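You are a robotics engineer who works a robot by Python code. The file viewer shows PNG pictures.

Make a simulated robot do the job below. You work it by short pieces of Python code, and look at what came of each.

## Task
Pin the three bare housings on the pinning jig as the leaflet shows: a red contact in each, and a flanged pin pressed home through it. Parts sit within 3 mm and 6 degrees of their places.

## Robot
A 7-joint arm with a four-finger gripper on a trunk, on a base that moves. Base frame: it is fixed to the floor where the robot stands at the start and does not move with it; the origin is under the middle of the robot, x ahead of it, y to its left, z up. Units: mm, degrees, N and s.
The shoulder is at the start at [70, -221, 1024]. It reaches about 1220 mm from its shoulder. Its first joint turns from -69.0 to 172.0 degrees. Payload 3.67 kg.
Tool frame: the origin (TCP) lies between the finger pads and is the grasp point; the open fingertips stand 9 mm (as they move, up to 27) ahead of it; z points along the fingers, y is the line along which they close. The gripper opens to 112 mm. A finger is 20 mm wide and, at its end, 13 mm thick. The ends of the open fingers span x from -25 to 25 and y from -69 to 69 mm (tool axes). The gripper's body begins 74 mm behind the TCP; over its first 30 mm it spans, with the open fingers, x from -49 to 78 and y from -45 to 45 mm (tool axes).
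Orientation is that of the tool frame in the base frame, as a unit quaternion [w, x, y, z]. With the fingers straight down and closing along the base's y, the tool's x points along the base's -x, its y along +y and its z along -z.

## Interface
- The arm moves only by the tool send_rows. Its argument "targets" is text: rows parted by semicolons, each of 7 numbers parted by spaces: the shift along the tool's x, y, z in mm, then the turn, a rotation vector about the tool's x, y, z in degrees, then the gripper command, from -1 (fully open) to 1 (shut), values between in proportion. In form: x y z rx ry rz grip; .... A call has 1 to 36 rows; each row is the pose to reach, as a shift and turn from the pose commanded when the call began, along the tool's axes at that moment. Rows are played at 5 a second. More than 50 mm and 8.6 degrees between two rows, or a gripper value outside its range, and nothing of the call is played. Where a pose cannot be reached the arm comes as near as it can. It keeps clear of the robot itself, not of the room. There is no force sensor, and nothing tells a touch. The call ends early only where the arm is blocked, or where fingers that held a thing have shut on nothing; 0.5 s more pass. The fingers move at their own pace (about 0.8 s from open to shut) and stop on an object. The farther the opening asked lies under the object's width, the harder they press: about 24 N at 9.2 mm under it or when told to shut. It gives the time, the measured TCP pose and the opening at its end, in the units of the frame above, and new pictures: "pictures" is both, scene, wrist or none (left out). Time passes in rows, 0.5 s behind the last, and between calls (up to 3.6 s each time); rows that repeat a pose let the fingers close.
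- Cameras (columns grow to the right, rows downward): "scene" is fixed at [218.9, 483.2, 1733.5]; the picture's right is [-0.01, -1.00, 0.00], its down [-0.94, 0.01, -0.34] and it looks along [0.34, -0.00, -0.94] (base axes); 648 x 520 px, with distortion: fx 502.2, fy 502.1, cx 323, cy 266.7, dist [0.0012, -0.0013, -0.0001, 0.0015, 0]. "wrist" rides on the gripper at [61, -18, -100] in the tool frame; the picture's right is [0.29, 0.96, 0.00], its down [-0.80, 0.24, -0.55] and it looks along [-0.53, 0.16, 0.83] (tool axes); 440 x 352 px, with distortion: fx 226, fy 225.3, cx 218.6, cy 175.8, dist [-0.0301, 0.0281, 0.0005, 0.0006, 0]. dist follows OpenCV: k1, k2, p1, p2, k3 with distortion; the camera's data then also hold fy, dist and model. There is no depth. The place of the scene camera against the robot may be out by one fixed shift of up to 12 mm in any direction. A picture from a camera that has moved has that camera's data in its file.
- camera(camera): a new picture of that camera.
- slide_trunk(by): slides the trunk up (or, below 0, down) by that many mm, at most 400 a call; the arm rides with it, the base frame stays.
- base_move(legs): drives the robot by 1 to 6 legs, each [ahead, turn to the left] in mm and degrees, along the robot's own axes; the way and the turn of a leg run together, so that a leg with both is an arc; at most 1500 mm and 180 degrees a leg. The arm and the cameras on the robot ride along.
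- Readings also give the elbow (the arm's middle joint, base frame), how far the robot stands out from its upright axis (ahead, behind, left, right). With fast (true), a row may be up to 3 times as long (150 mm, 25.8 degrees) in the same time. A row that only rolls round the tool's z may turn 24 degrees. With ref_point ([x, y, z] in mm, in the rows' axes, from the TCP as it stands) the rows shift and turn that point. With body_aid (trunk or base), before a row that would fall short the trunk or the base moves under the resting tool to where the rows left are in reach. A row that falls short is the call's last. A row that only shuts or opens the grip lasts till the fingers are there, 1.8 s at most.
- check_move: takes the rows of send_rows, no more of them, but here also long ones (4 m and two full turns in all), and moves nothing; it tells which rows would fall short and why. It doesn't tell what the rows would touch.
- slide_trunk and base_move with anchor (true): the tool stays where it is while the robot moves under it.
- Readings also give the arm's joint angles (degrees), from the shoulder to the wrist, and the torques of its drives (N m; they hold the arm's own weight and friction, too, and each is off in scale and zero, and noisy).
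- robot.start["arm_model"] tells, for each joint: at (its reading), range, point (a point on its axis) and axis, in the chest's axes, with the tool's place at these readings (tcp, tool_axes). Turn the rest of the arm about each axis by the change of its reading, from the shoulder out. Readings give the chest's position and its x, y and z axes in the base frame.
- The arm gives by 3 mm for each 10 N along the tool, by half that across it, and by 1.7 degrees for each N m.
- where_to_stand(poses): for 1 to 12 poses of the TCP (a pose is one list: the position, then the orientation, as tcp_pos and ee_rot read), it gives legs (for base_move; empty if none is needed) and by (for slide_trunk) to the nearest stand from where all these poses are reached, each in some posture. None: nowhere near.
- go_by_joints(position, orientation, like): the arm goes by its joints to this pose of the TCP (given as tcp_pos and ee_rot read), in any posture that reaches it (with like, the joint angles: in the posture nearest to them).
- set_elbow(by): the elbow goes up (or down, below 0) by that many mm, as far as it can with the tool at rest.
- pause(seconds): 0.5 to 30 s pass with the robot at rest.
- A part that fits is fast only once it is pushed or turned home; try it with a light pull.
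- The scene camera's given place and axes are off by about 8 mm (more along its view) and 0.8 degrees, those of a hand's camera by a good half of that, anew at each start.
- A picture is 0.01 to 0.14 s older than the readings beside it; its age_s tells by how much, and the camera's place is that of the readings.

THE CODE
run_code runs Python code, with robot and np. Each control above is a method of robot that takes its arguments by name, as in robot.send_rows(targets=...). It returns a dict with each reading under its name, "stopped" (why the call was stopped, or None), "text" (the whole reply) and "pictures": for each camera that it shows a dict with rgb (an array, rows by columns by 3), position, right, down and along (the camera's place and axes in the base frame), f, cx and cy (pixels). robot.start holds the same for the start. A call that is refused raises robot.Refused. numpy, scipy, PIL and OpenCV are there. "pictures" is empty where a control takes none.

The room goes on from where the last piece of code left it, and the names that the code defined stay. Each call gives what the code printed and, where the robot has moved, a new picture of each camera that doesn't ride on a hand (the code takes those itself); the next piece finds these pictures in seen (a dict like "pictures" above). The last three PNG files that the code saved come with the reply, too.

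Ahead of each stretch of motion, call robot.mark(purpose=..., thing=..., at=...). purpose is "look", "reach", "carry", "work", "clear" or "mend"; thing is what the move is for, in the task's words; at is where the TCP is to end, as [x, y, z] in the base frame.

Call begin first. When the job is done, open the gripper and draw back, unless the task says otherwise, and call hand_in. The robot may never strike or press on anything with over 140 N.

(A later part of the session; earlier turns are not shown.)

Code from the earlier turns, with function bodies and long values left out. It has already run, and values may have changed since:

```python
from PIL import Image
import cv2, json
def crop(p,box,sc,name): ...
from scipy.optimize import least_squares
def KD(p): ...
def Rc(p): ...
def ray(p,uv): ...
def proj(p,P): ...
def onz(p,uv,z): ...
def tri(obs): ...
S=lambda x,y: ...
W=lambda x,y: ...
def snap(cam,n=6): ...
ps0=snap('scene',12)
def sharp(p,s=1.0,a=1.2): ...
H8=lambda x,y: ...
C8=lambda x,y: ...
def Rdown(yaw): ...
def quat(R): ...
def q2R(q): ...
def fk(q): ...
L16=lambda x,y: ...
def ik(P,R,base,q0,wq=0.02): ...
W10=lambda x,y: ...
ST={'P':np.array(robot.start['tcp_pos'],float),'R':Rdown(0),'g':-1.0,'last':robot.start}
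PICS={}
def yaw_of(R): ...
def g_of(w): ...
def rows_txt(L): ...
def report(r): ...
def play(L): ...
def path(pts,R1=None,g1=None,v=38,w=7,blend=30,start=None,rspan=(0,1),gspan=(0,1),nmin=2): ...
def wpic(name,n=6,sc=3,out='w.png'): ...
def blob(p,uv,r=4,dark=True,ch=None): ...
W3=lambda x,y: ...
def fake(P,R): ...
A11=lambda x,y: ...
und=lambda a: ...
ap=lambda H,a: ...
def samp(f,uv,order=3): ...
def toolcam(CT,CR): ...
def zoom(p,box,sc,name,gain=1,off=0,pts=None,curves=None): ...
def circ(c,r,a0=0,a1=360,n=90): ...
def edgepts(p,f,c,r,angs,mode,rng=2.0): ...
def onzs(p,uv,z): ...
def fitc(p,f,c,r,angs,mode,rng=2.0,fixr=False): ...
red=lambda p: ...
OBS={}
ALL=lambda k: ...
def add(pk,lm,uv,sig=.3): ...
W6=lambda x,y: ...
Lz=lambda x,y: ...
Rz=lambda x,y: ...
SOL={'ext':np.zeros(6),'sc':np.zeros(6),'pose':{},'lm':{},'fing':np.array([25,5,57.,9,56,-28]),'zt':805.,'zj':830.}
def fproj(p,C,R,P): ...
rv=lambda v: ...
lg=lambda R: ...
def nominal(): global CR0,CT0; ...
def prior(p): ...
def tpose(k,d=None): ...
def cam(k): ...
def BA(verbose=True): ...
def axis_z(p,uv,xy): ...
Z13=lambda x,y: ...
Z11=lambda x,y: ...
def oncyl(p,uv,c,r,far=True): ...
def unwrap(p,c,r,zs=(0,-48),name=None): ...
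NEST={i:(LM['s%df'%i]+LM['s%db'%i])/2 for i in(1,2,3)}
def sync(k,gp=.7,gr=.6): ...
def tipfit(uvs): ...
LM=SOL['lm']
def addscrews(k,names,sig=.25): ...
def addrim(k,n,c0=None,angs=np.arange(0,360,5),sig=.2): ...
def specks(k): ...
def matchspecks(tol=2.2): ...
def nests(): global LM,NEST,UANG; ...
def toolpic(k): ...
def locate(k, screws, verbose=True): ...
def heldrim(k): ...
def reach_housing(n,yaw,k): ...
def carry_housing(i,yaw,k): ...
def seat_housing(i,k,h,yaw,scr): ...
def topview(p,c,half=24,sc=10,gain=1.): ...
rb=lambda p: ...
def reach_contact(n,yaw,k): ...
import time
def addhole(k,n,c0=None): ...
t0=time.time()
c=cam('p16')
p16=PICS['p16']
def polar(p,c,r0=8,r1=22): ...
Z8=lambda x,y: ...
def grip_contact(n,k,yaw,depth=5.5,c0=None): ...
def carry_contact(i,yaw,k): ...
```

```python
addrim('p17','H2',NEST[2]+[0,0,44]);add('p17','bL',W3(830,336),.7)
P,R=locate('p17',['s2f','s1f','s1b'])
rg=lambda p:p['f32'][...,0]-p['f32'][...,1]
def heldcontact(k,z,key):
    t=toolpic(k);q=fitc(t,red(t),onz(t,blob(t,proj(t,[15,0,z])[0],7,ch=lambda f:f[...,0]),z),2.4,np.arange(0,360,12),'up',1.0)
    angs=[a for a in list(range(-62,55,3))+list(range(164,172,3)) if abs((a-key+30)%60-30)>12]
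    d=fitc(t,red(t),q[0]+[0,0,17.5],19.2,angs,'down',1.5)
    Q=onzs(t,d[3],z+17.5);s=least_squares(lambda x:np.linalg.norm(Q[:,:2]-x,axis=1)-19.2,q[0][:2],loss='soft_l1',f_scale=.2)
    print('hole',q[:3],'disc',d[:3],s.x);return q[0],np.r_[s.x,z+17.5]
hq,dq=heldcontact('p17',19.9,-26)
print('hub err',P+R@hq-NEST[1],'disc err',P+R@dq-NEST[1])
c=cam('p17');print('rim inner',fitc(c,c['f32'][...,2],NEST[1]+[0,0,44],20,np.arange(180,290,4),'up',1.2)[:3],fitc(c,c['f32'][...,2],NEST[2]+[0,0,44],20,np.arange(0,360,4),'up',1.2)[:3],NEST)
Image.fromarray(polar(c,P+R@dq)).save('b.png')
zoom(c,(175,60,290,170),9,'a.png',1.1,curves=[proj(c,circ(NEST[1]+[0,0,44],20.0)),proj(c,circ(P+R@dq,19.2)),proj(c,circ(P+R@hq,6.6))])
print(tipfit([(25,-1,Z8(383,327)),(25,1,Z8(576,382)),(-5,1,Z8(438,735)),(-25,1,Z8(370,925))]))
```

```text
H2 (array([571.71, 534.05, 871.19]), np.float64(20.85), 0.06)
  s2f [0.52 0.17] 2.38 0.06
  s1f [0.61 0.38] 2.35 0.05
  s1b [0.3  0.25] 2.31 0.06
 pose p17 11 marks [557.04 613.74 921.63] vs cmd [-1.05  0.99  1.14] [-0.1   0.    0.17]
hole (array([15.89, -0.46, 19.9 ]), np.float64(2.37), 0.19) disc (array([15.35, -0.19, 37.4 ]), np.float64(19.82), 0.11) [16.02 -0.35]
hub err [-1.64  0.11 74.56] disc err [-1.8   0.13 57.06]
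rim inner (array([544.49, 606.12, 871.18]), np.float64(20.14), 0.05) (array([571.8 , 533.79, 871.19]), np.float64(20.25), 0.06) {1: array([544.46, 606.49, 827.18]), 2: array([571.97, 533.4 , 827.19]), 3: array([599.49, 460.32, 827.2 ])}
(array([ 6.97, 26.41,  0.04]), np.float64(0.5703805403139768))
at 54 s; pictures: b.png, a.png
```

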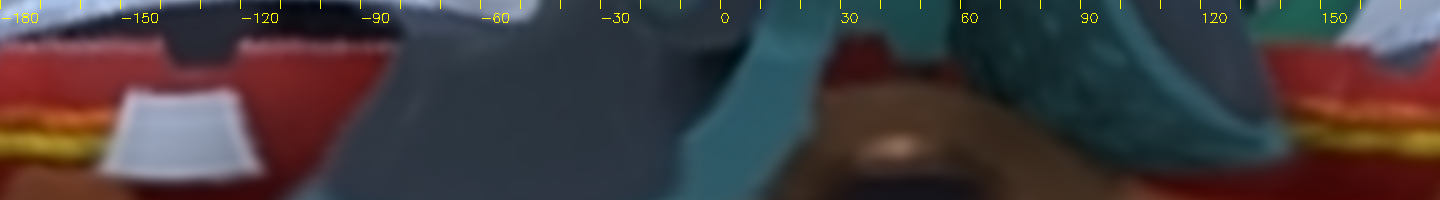

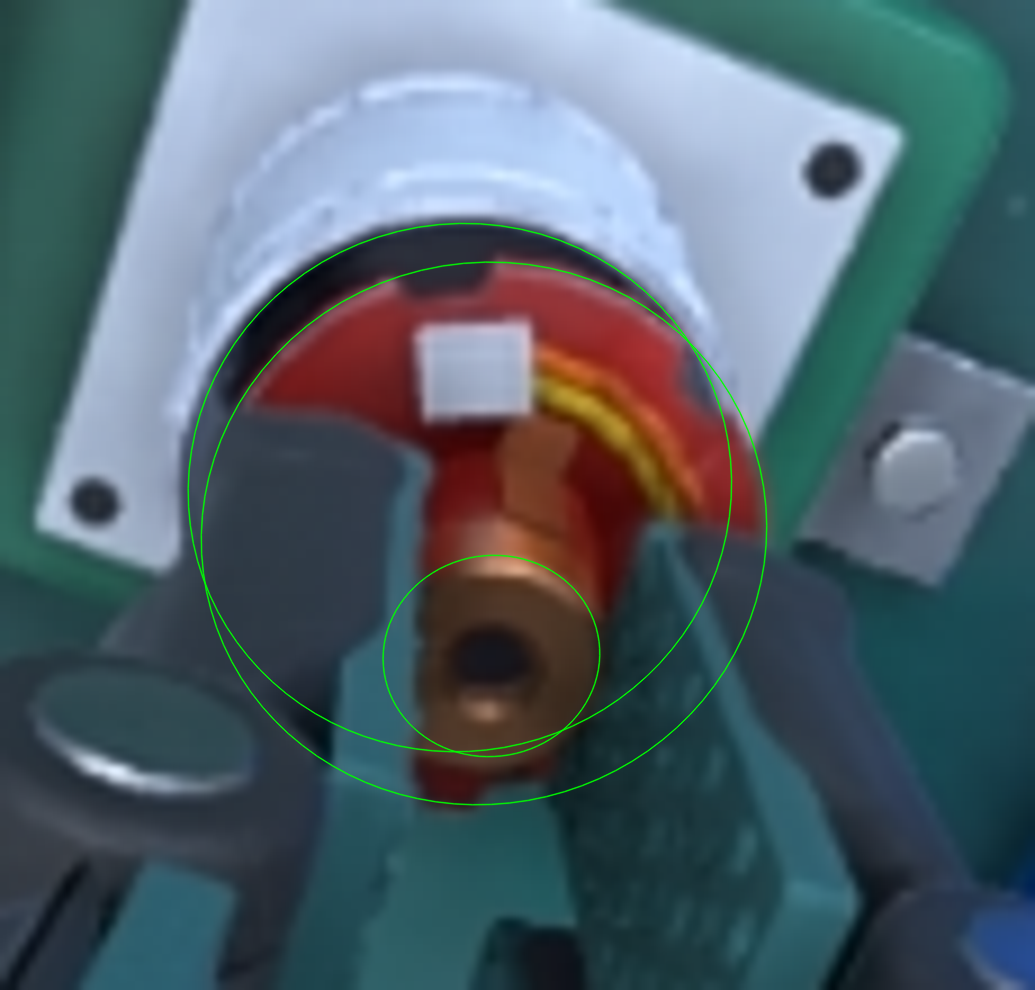

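```python
HC={1:np.array([544.45,606.1,871.2]),2:np.array([571.85,533.6,871.2]),3:np.array([599.35,460.55,871.2])}
def lower_contact(i,k,xy,yaw,scr):
    sync(k,1,.6);R=Rdown(yaw);T=HC[i]-R@np.array([xy[0],xy[1],27.2])
    robot.mark(purpose='carry',thing='red contact',at=T.tolist())
    z0=ST['P'][2]-T[2]
    play([(T+[0,0,z],R,ST['g']) for z in (z0-2,z0-6,13,9,5,2,0)])
    wpic(k+'b',n=10,out=None);P,R=locate(k+'b',scr);zoom(PICS[k+'b'],(165,60,300,180),8,'a.png',1.2);return P,R
P,R=lower_contact(1,'p17',(15.55,-.25),24.9,['s2f','s1f']);hq,dq=heldcontact('p17b',19.9,-26);print(P+R@hq-HC[1])
```

```text
sync [-1.05  0.99  1.14] [-0.1   0.    0.17]
t 55.1 tcp [558.4, 612.8, 897.9] cmd [558.4 612.9 898.4] yaw 24.8 rot err [ 0.    0.   -0.08] w 14.4 stopped None
   q [135.8, 18.0, 26.3, 91.6, -37.4, -57.0, 65.6] tau [37.77, -3.9, 6.97, -16.21, -0.15, 0.16, 0.36] chest [1.2, 0.4, 1023.2]
  s2f [0.87 0.29] 2.41 0.06
  s1f [ 0.2  -0.02] 2.35 0.03
 pose p17b 9 marks [559.69 612.28 899.1 ] vs cmd [ 1.24 -0.6   0.7 ] [-0.08 -0.02 -0.06]
hole (array([15.7 , -0.39, 19.9 ]), np.float64(2.47), 0.22) disc (array([15.23,  0.63, 37.4 ]), np.float64(19.69), 0.13) [15.75  0.56]
[ 1.16 -0.8   8.01]
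at 55 s; pictures: scene, a.png
```

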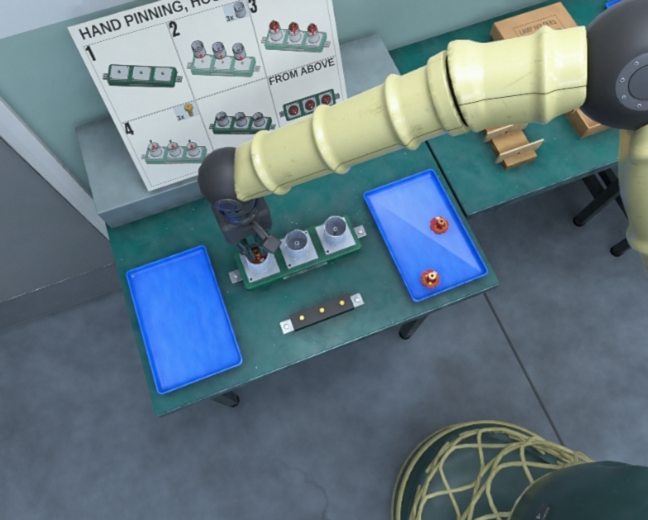

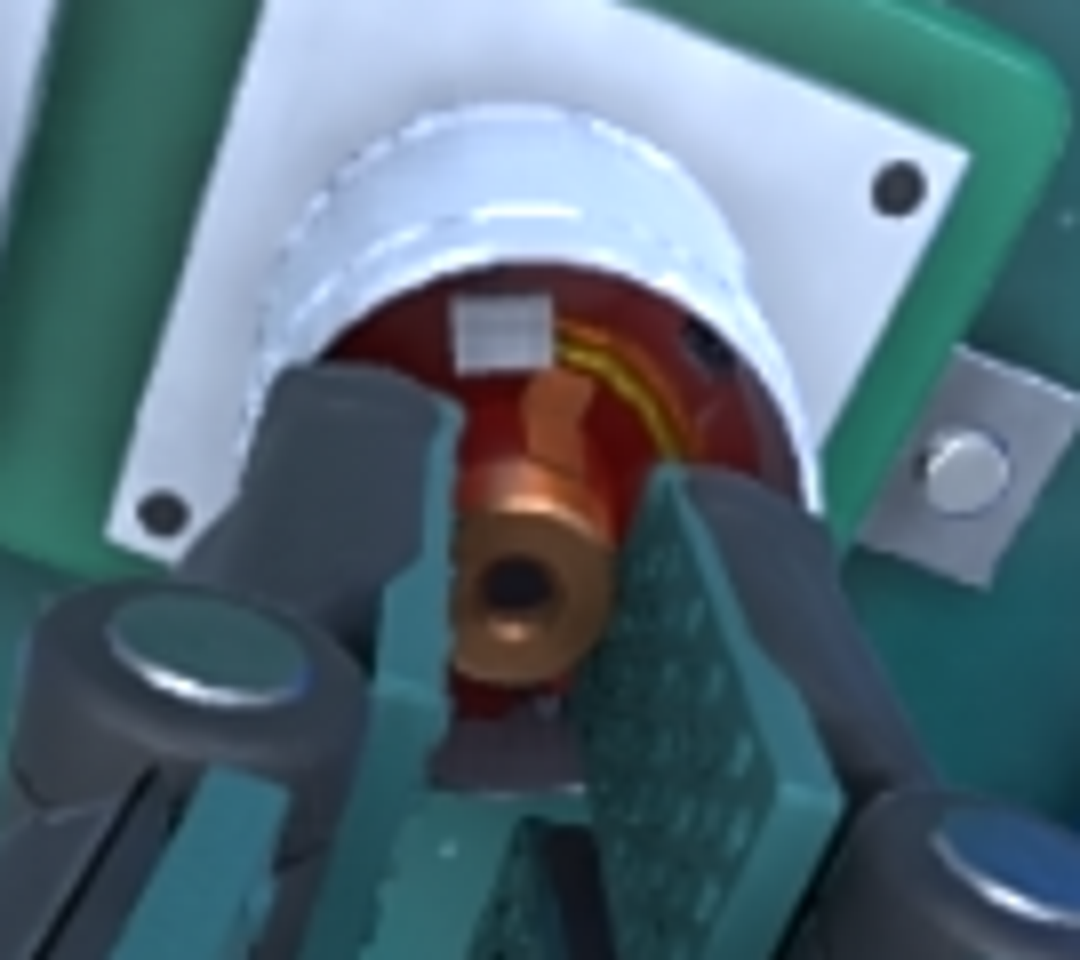

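```python
def release_contact(i,k,scr):
    robot.mark(purpose='clear',thing='red contact',at=ST['P'].tolist())
    play([(ST['P'],ST['R'],g_of(28))])
    wpic(k,n=12,out=None);P,R=locate(k,scr);c=cam(k)
    zoom(c,(165,60,300,180),8,'a.png',1.3,curves=[proj(c,circ(HC[i],20.8))]);return P,R
P,R=release_contact(1,'p17c',['s2f','s1f'])
```

```text
t 55.7 tcp [558.6, 612.9, 898.3] cmd [558.4 612.9 898.4] yaw 24.8 rot err [ 0.    0.   -0.08] w 27.5 stopped None
   q [135.8, 18.1, 26.3, 91.6, -37.4, -57.0, 65.5] tau [36.19, -2.64, 6.67, -16.27, 0.01, 0.01, 0.34] chest [1.0, 0.3, 1023.2]
  s2f [0.67 0.26] 2.44 0.05
  s1f [ 0.01 -0.05] 2.34 0.05
 pose p17c 10 marks [559.88 612.48 899.38] vs cmd [ 1.43 -0.4   0.98] [-0.06  0.03 -0.06]
at 56 s; pictures: scene, a.png
```

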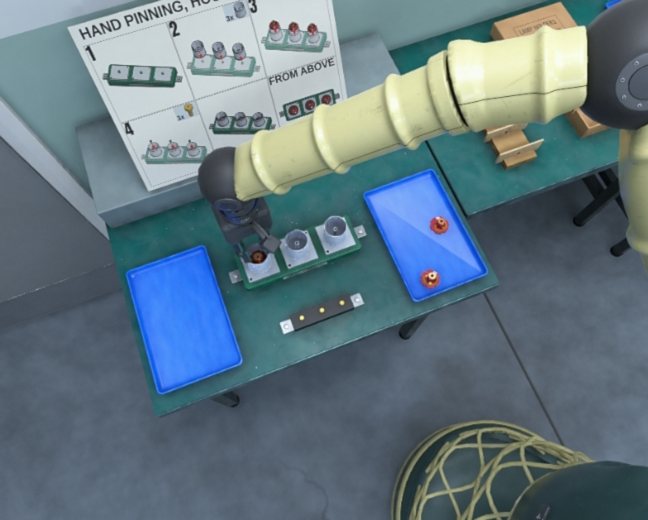

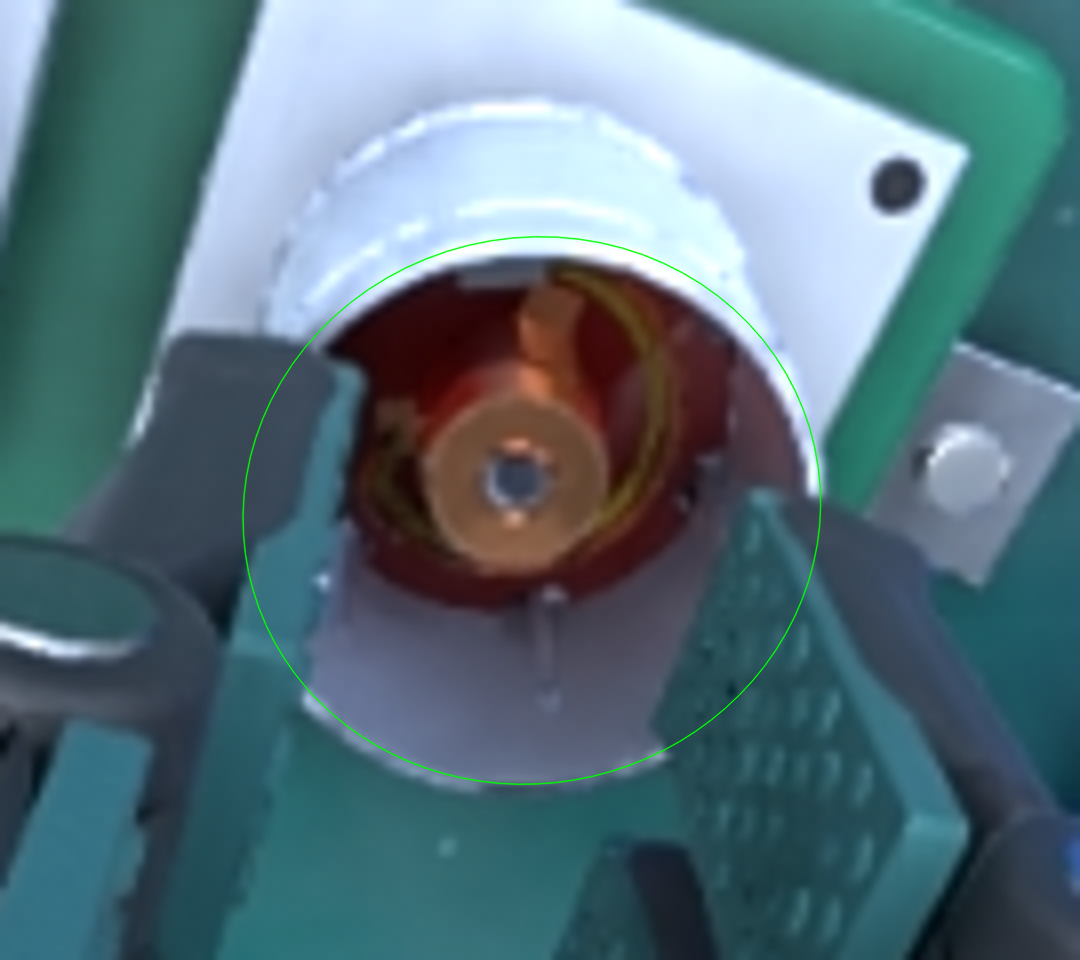

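```python
c=cam('p17c');rim=fitc(c,red(c),HC[1],20.8,list(range(160,275,5))+list(range(5,80,5)),'ridge',1.5);print(rim[:3])
hub=fitc(c,c['f32'][...,1],HC[1]-[0,0,10],6.6,np.arange(0,360,8),'down',1.5);print(hub[:3],axis_z(c,proj(c,hub[0])[0],rim[0])-HC[1])
sync('p17c',.5,.6)
reach_contact('c2',150,'p18')
```

```text
(array([544.73, 606.02, 871.2 ]), np.float64(20.52), 0.2)
(array([544.74, 605.56, 861.2 ]), np.float64(7.19), 0.13) [  0.51  -0.29 -10.9 ]
sync [ 1.43 -0.4   0.98] [-0.06  0.03 -0.06]
t 61.1 tcp [619.9, 256.3, 867.5] cmd [616.7 257.4 869. ] yaw 150.1 rot err [ 0.11 -0.03  0.09] w 27.5 stopped None
   q [151.3, 74.1, 30.4, 128.5, -78.7, -81.9, -45.0] tau [17.24, -30.07, 12.3, -3.66, -0.18, 0.16, 0.37] chest [0.9, -0.2, 1025.2]
at 61 s; pictures: scene, w.png
```

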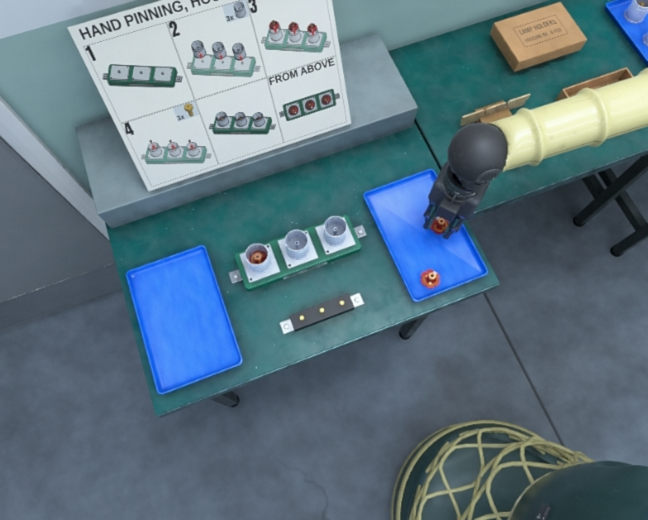

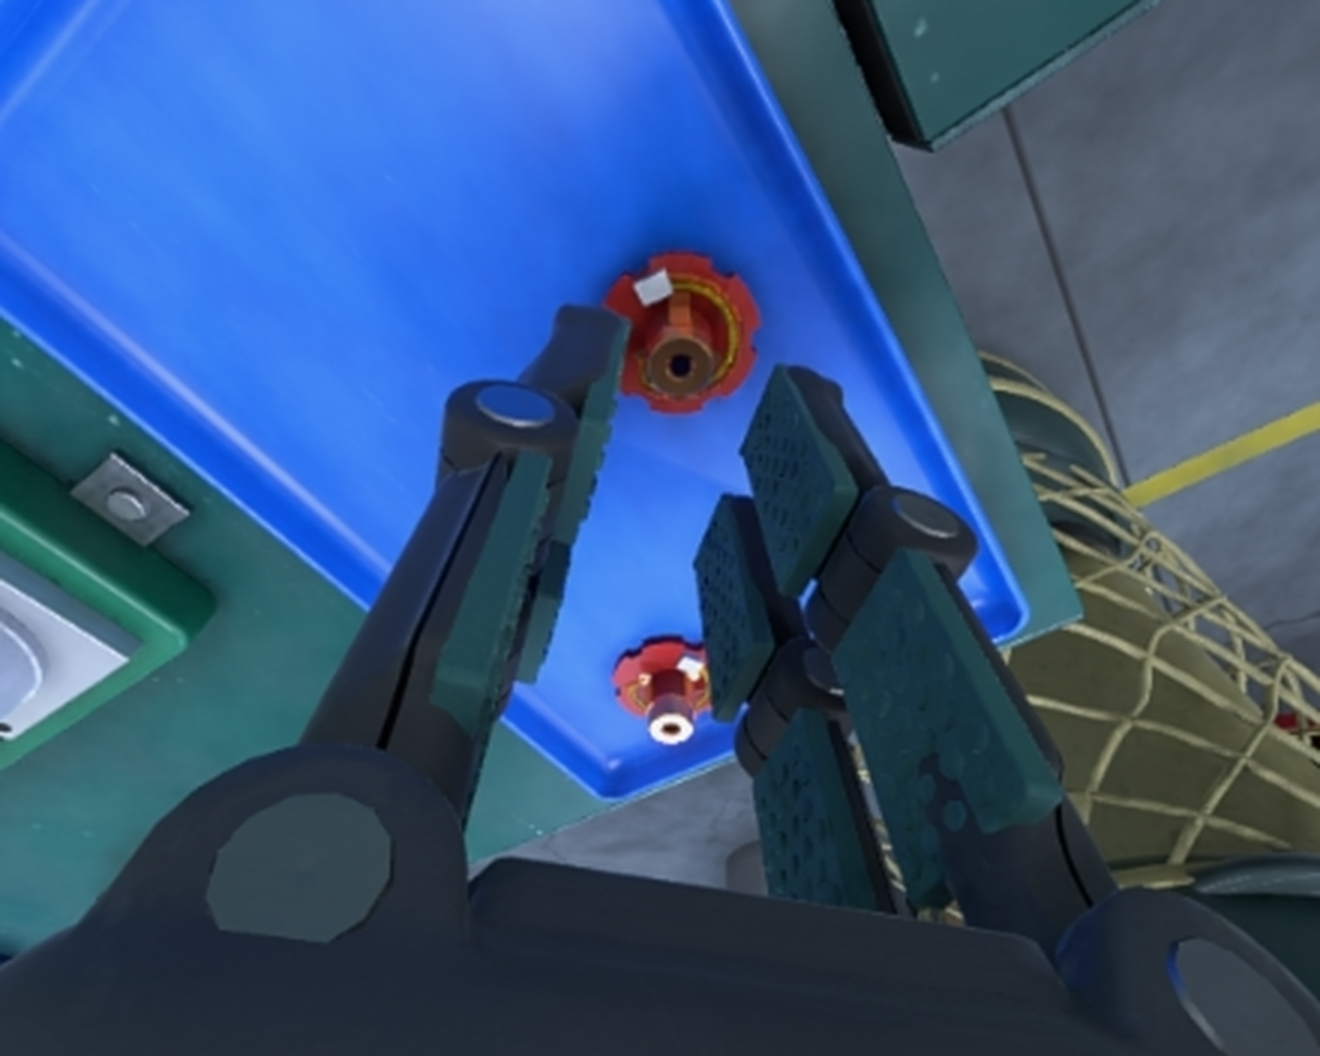

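```python
print(ST['last']['elbow'])
p18=PICS['p18'];c=cam('p18')
addhole('p18','c2',onz(c,W3(680,365),825));add('p18','c1',blob(p18,W3(671,728),3.5),.4);add('p18','bR',W3(124,506),.7)
locate('p18',[]);BA();nests()
c=cam('p18');Image.fromarray(polar(c,LM['c2']-[0,0,17.5])).save('b.png')
```

```text
[706.6, -212.7, 1151.2]
  c2 (array([630.45, 250.13, 825.  ]), np.float64(2.36), 0.14)
 pose p18 5 marks [617.6  256.07 867.42] vs cmd [ 0.94 -1.29 -1.57] [ 0.06 -0.05  0.13]
chi2 299.0 dof 514 ext [ 0.67 -2.03  4.18 -0.26 -0.66  0.14] +- [0.3  0.18 0.75 0.04 0.05 0.05] 
sc [-3.06  1.93 -0.43  0.13  0.38  0.32] fing [ 25.03   5.07  56.09   8.86  57.02 -35.72] zt,zj [798.59 826.72] [0.77 0.78]
bad {('p8', 't11'): [-1.6, -0.2], ('p8', 't27'): [1.4, -0.9], ('p8', 't28'): [-1.5, 0.2], ('p13', 't25'): [1.1, 0.7], ('p15c', 't38'): [1.1, 0.8]}
p3 [ 0.56  0.35 -0.09  0.03 -0.1  -0.04] vs cmd [-1.48  2.06 -0.21] [ 0.08  0.09 -0.12]
p4 [ 0.27  0.24  0.43  0.06 -0.06 -0.03] vs cmd [-1.55  1.3   1.78] [0.32 0.33 0.16]
p5 [ 0.2   0.17  0.16  0.02 -0.06  0.06] vs cmd [ 0.54  0.98 -0.9 ] [ 0.01 -0.32  0.2 ]
p6 [-0.03 -0.15  0.13  0.03 -0.05  0.  ] vs cmd [-0.18  0.14  1.68] [ 0.14  0.01 -0.13]
p8 [-0.07 -0.19  0.1   0.04  0.02 -0.05] vs cmd [ 0.56 -0.98  1.77] [-0.14  0.2   0.12]
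p9 [-0.24 -0.19  0.08  0.01  0.05  0.06] vs cmd [-0.1   0.58 -0.52] [ 0.37 -0.35 -0.33]
s3f [566.19 475.7  826.73] [0.27 0.22 0.78]
s3b [633.2  445.39 826.72] [0.33 0.28 0.78]
s2f [538.62 548.8  826.7 ] [0.26 0.22 0.78]
s2b [605.73 518.41 826.72] [0.32 0.31 0.78]
s1f [511.07 621.87 826.72] [0.28 0.24 0.78]
s1b [578.15 591.51 826.73] [0.3  0.27 0.78]
c1 [516.07 277.47 824.54] [0.52 0.41 0.83]
c2 [629.97 250.02 824.5 ] [0.3  0.3  0.82]
c3 [689.9  318.81 824.52] [0.35 0.27 0.83]
pin3 [464.54 450.26 823.99] [0.47 0.56 1.1 ]
pin2 [450.67 487.81 824.  ] [0.46 0.59 1.1 ]
pin1 [436.52 525.29 823.99] [0.45 0.62 1.1 ]
bR [618.59 409.89 804.96] [0.35 0.35 0.86]
bL [525.1  657.07 804.91] [0.47 0.37 0.87]
hC [415.39 734.   846.21] [0.37 0.35 0.86]
hA [531.46 740.58 846.22] [0.42 0.28 0.85]
hB [495.39 805.22 846.19] [0.39 0.37 0.84]
H2 [571.77 534.08 871.03] [0.73 0.39 1.41]
at 61 s; pictures: b.png
```

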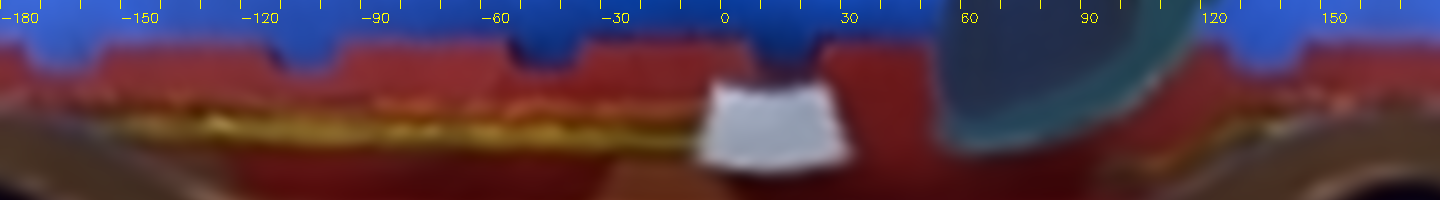

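```python
HOFF={1:[.2,-.45,44],2:[-.15,.25,44],3:[-.15,.25,44]};HC={i:NEST[i]+HOFF[i] for i in NEST}
if grip_contact('c2','p18',150,depth=5):
    zc=np.mean([tpose(k)[0][2] for k in('p18b','p18c')])-LM['c2'][2];print('hub z',zc)
    carry_contact(2,4.3,'p19')
    P,R=locate('p19',['s2f','s1f','s3f']);hq,dq=heldcontact('p19',20.5,-46.4);print(P+R@hq-HC[2])
    Image.fromarray(polar(cam('p19'),P+R@dq)).save('b.png')
```

```text
sync [ 1.45 -1.2  -1.63] [ 0.06 -0.05  0.12]
t 62.0 tcp [616.1, 259.6, 843.7] cmd [617.  257.5 845.3] yaw 150.1 rot err [-0.    0.    0.09] w 27.5 stopped None
   q [149.4, 73.7, 29.3, 128.8, -80.5, -79.4, -44.4] tau [17.71, -29.03, 12.32, -3.18, -0.17, 0.17, 0.36] chest [0.9, -0.2, 1025.2]
(array([15.39, -0.05, 20.3 ]), np.float64(2.32), 0.05)
t 62.7 tcp [616.3, 259.3, 843.7] cmd [617.  257.5 845.3] yaw 150.1 rot err [0.03 0.11 0.09] w 14.0 stopped None
   q [149.5, 73.7, 29.2, 128.8, -80.5, -79.4, -44.5] tau [17.55, -29.58, 12.48, -4.05, 0.03, 0.17, 0.31] chest [0.9, -0.2, 1025.2]
hub z 19.235795152918058
t 68.8 tcp [587.1, 535.1, 921.0] cmd [587.1 534.7 920. ] yaw 4.6 rot err [0.11 0.12 0.29] w 14.0 stopped None
   q [138.6, 31.4, 31.9, 100.1, -50.0, -62.4, 92.0] tau [33.51, -10.36, 9.92, -14.47, -0.13, 0.21, 0.34] chest [0.9, -0.1, 1023.5]
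  s2f [-0.32  1.2 ] 2.38 0.06
  s1f [-0.27  1.07] 2.4 0.05
  s3f [-0.55  1.17] 2.37 0.05
 pose p19 17 marks [586.48 535.3  920.35] vs cmd [-0.64  0.56  0.33] [0.15 0.21 0.25]
hole (array([15.8 ,  0.12, 20.5 ]), np.float64(2.41), 0.13) disc (array([15.41,  0.36, 38.  ]), np.float64(20.21), 0.1) [16.48  0.36]
[-1.37  0.35 29.19]
at 69 s; pictures: scene, w.png, a.png, b.png
```

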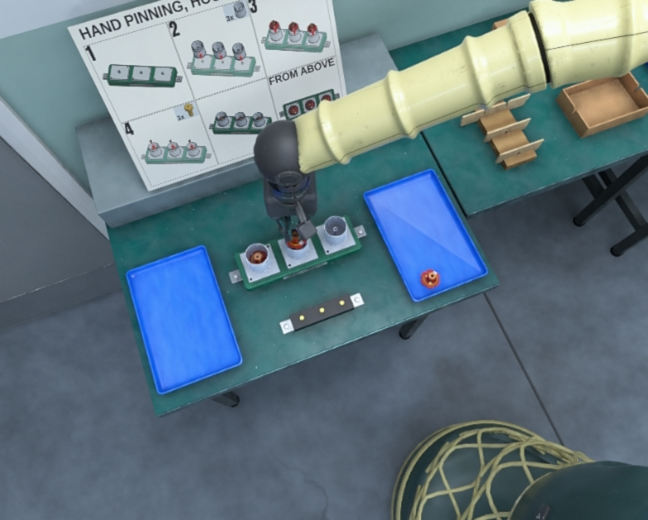

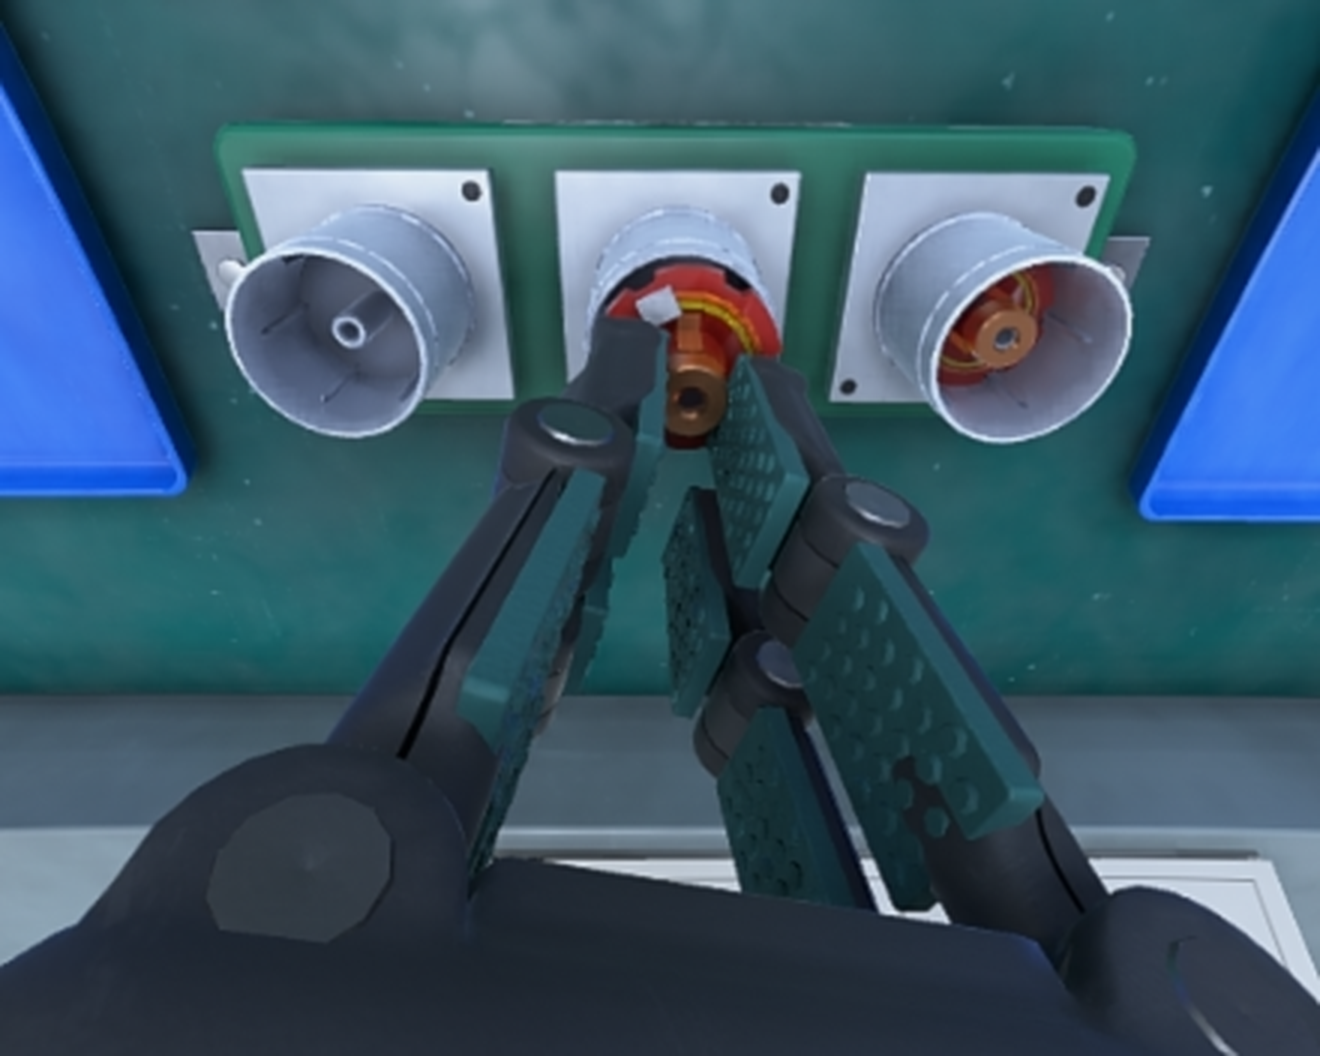

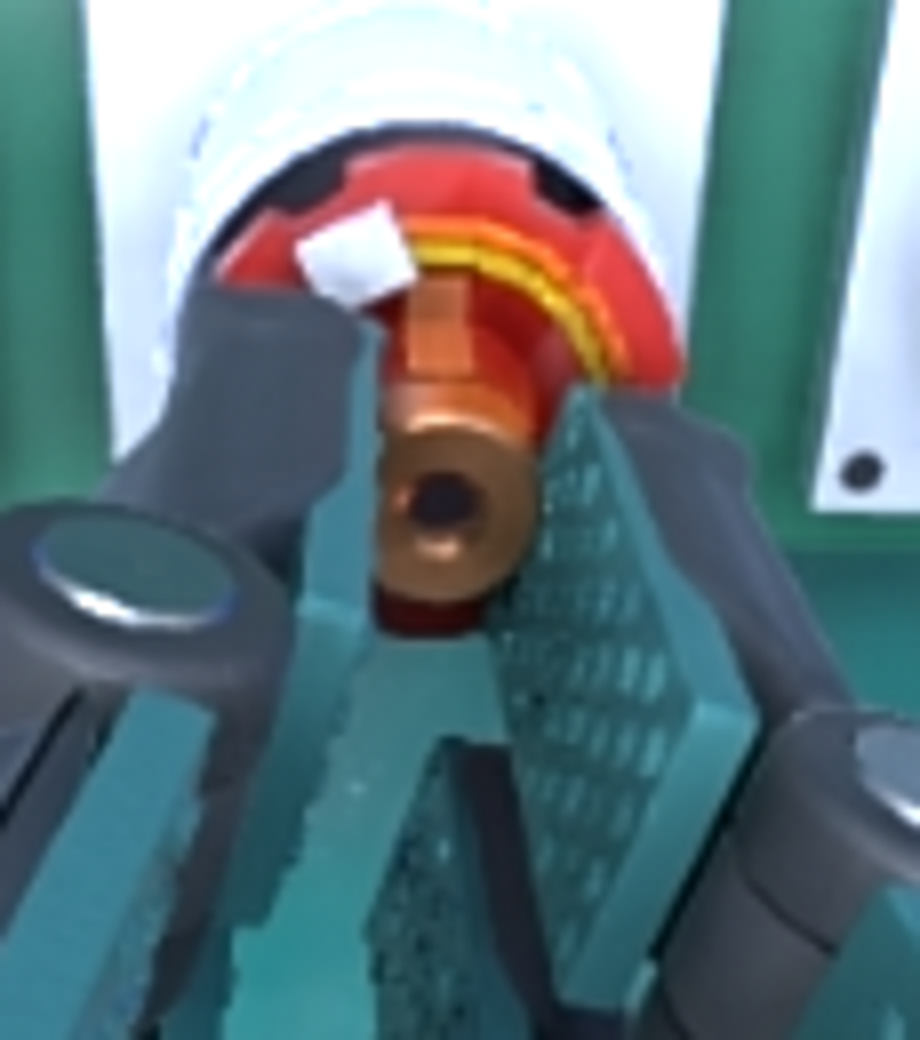

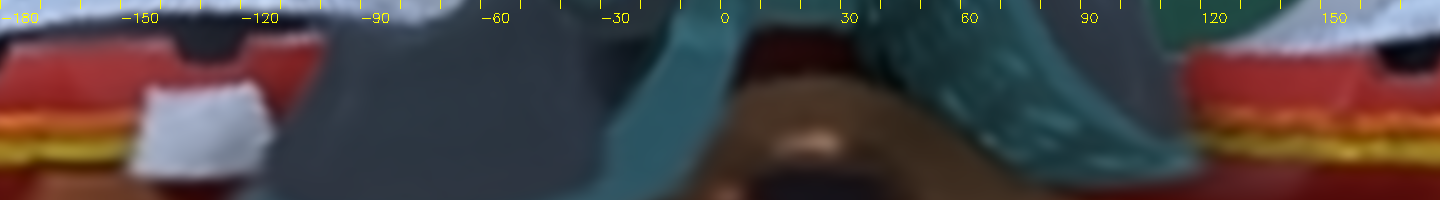

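```python
addrim('p19','H3',HC[3]);addrim('p19','H1',HC[1]);addscrews('p19',['s1b'])
hq,dq=heldcontact('p19',19.3,-46.4)
P,R=lower_contact(2,'p19',(15.95,.05),3.9,['s2f','s1f','s3f']);hq,dq=heldcontact('p19b',19.3,-46.4);print(P+R@hq-HC[2])
```

```text
H3 (array([599.53, 461.03, 870.72]), np.float64(20.81), 0.06)
  H1 (array([545.1 , 606.31, 870.72]), np.float64(20.8), 0.06)
  s1b [-0.11  0.09] 2.28 0.03
hole (array([16.28, -0.09, 19.3 ]), np.float64(2.39), 0.13) disc (array([15.84,  0.18, 36.8 ]), np.float64(20.02), 0.07) [16.7   0.17]
sync [-0.64  0.56  0.33] [0.15 0.21 0.25]
t 70.6 tcp [588.1, 535.4, 898.7] cmd [587.9 534.9 897.9] yaw 3.8 rot err [ 0.13 -0.34 -0.12] w 14.0 stopped None
   q [137.2, 31.2, 31.4, 100.7, -51.6, -60.5, 93.8] tau [33.86, -9.94, 9.79, -13.22, -0.12, 0.21, 0.38] chest [-0.1, 0.4, 1024.0]
  s2f [-0.61 -0.72] 2.43 0.06
  s1f [-0.45 -0.76] 2.46 0.05
  s3f [-0.92 -0.63] 2.39 0.06
 pose p19b 15 marks [587.72 535.14 898.41] vs cmd [-0.2   0.24  0.49] [ 0.13 -0.31 -0.21]
hole (array([16.27, -0.09, 19.3 ]), np.float64(2.4), 0.18) disc (array([16.82,  2.3 , 36.8 ]), np.float64(18.48), 0.17) [16.1   2.21]
[-0.41  0.18  8.3 ]
at 71 s; pictures: scene, a.png
```

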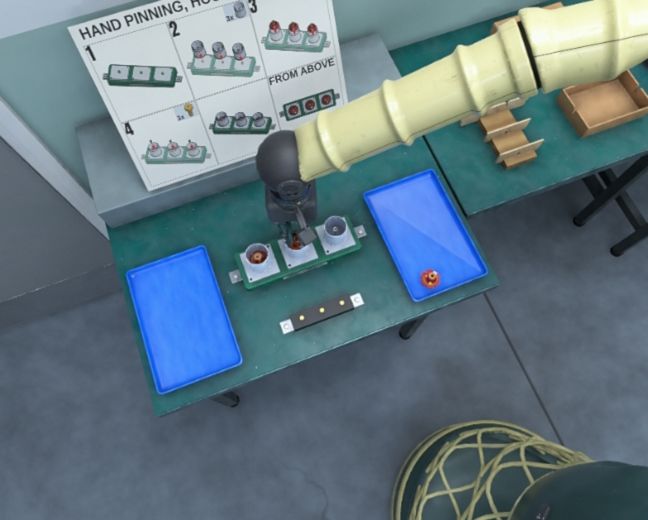

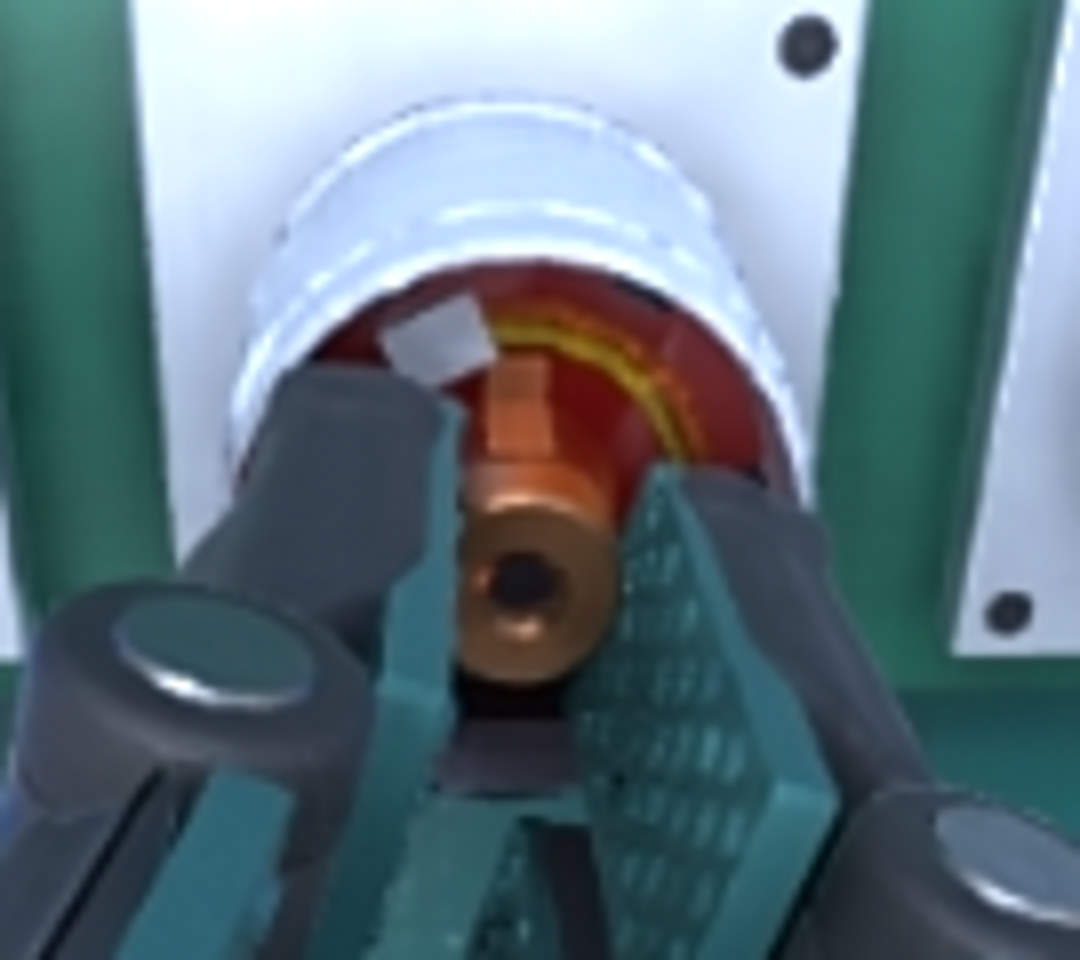

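```python
P,R=release_contact(2,'p19c',['s2f','s1f','s3f'])
def hubdepth(i,k):
    c=cam(k);hub=fitc(c,c['f32'][...,1],HC[i]-[0,0,10.5],7.1,np.arange(0,360,8),'down',1.5);d=axis_z(c,proj(c,hub[0])[0],HC[i])-HC[i];print(hub[:3],d);return d,hub[2]
d,e=hubdepth(2,'p19c');sync('p19c',.6,.6)
R=Rdown(105);T=LM['c1']-R@np.array([15,0,44])
L=path([np.r_[ST['P'][:2],925],np.r_[T[:2],915],T,T-[0,0,25]],R,g_of(28),blend=25,w=8,rspan=(.1,.9))
ck=robot.check_move(targets=rows_txt(L))['text'];print(ck)
if abs(d[2]+10.7)<1.5 and e<.25 and ck.startswith('every'): reach_contact('c1',105,'p20');print(ST['last']['elbow'])
```

```text
t 71.2 tcp [589.3, 535.2, 899.4] cmd [587.9 534.9 897.9] yaw 3.8 rot err [ 0.12 -0.23 -0.12] w 28.0 stopped None
   q [137.2, 31.2, 31.4, 100.6, -51.5, -60.6, 93.7] tau [31.71, -9.26, 9.18, -13.18, -0.11, 0.12, 0.33] chest [-0.1, 0.2, 1024.1]
  s2f [-0.88  0.8 ] 2.39 0.01
  s1f [-1.29  0.93] 2.47 0.06
  s3f [-0.53  0.8 ] 2.38 0.01
 pose p19c 19 marks [588.02 535.09 899.45] vs cmd [0.1  0.19 1.53] [ 0.11 -0.18 -0.18]
(array([571.43, 534.32, 860.22]), np.float64(7.15), 0.11) [ -0.32   0.59 -11.29]
sync [0.1  0.19 1.53] [ 0.11 -0.18 -0.18]
every row is in reach
t 75.5 tcp [510.6, 291.0, 867.6] cmd [512.2 292.  868.5] yaw 105.1 rot err [ 0.09 -0.07  0.11] w 28.0 stopped None
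   q [147.9, 60.3, 32.8, 135.1, -74.0, -70.7, 13.0] tau [19.95, -22.72, 11.14, -5.57, -0.15, 0.22, 0.39] chest [1.0, -0.3, 1022.7]
[697.7, -128.7, 1238.7]
at 76 s; pictures: scene, a.png, w.png
```

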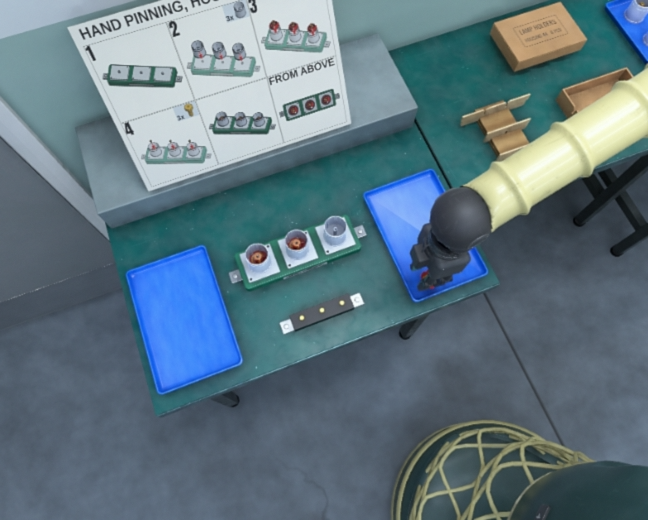

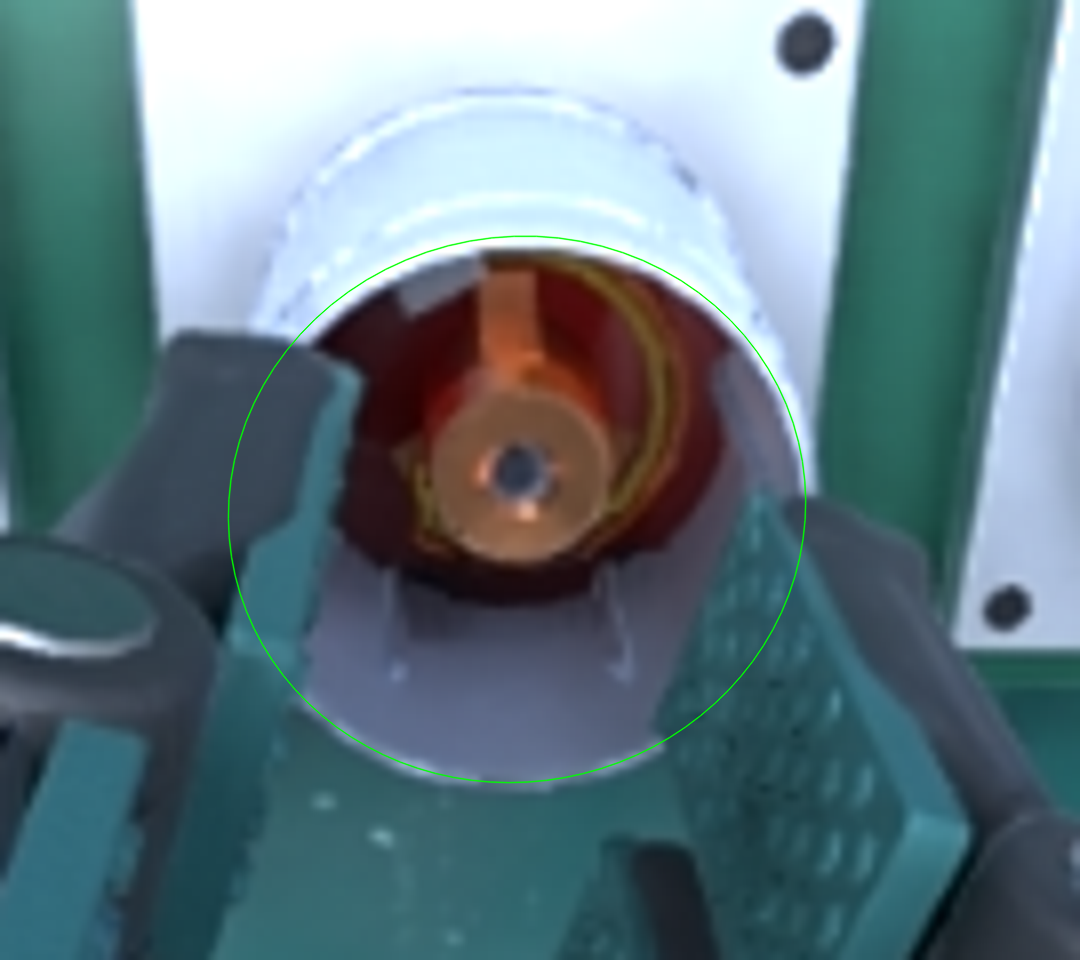

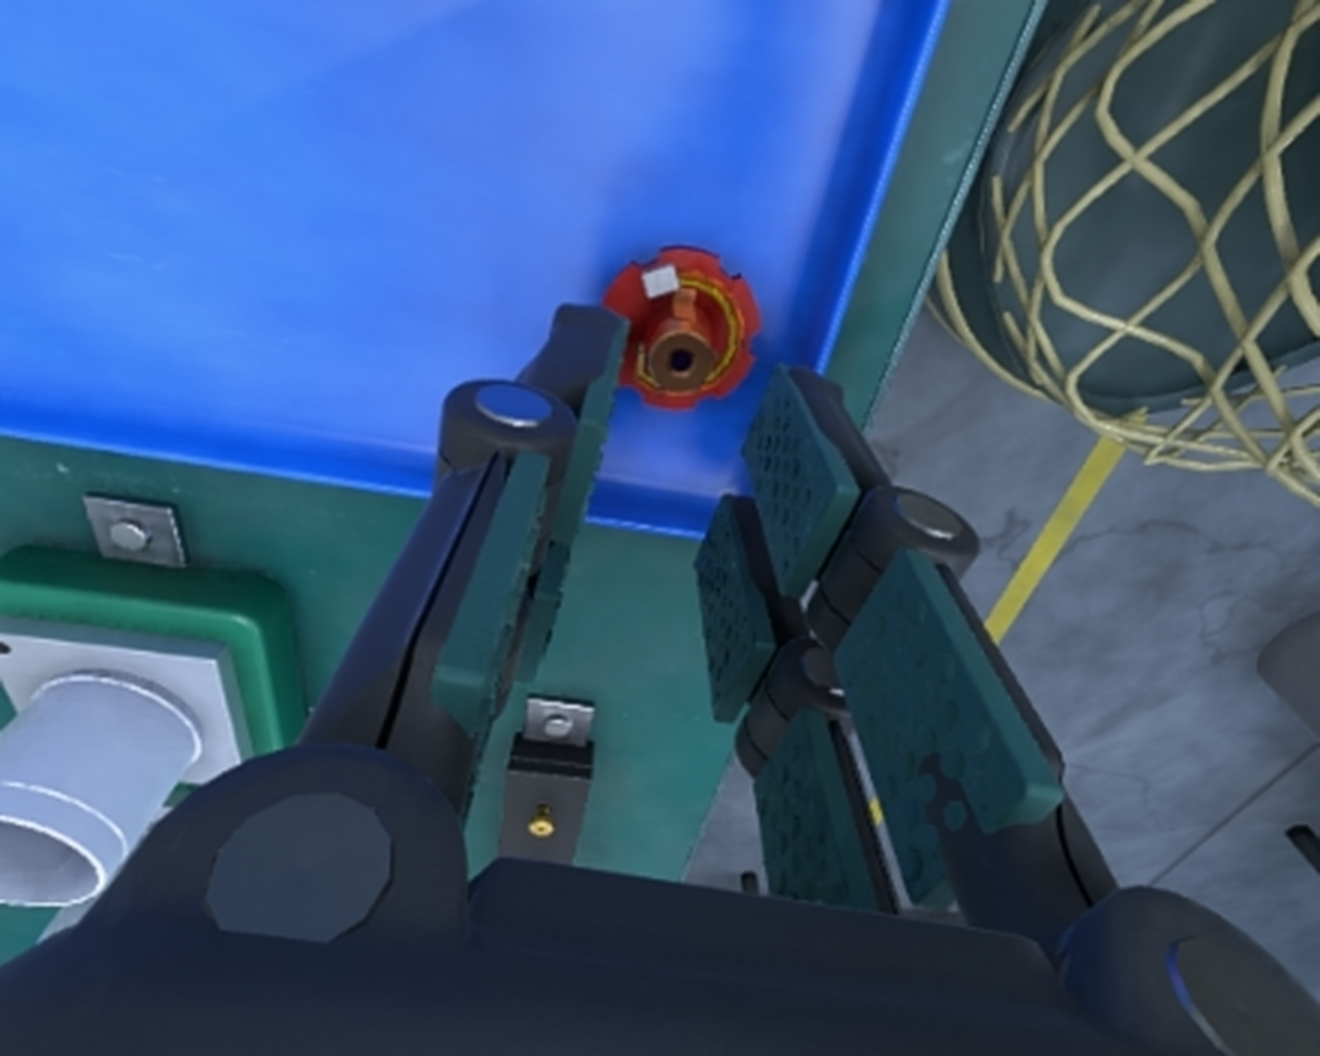

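```python
p20=PICS['p20'];c=cam('p20')
addhole('p20','c1',onz(c,W3(681,360),824.5));add('p20','bR',W3(124,537),.7)
locate('p20',[]);c=cam('p20')
q=addhole('p20','c1');print(q,LM['c1']);Image.fromarray(polar(c,q-[0,0,17.5])).save('b.png');c1pos=q
zoom(p20,(160,228,206,290),16,'a.png',1.2,pts=[proj(c,LM['pin3']-[0,0,d])[0] for d in(0,5,10)])
zoom(ps0,(172,98,202,122),30,'c.png')
```

```text
c1 (array([515.89, 277.62, 824.5 ]), np.float64(2.46), 0.1)
 pose p20 3 marks [511.62 291.29 867.59] vs cmd [-0.56 -0.67 -0.95] [-0.03 -0.02 -0.03]
  c1 (array([516.1 , 277.41, 824.54]), np.float64(2.46), 0.1)
[516.1  277.41 824.54] [516.07 277.47 824.54]
at 76 s; pictures: b.png, a.png, c.png
```

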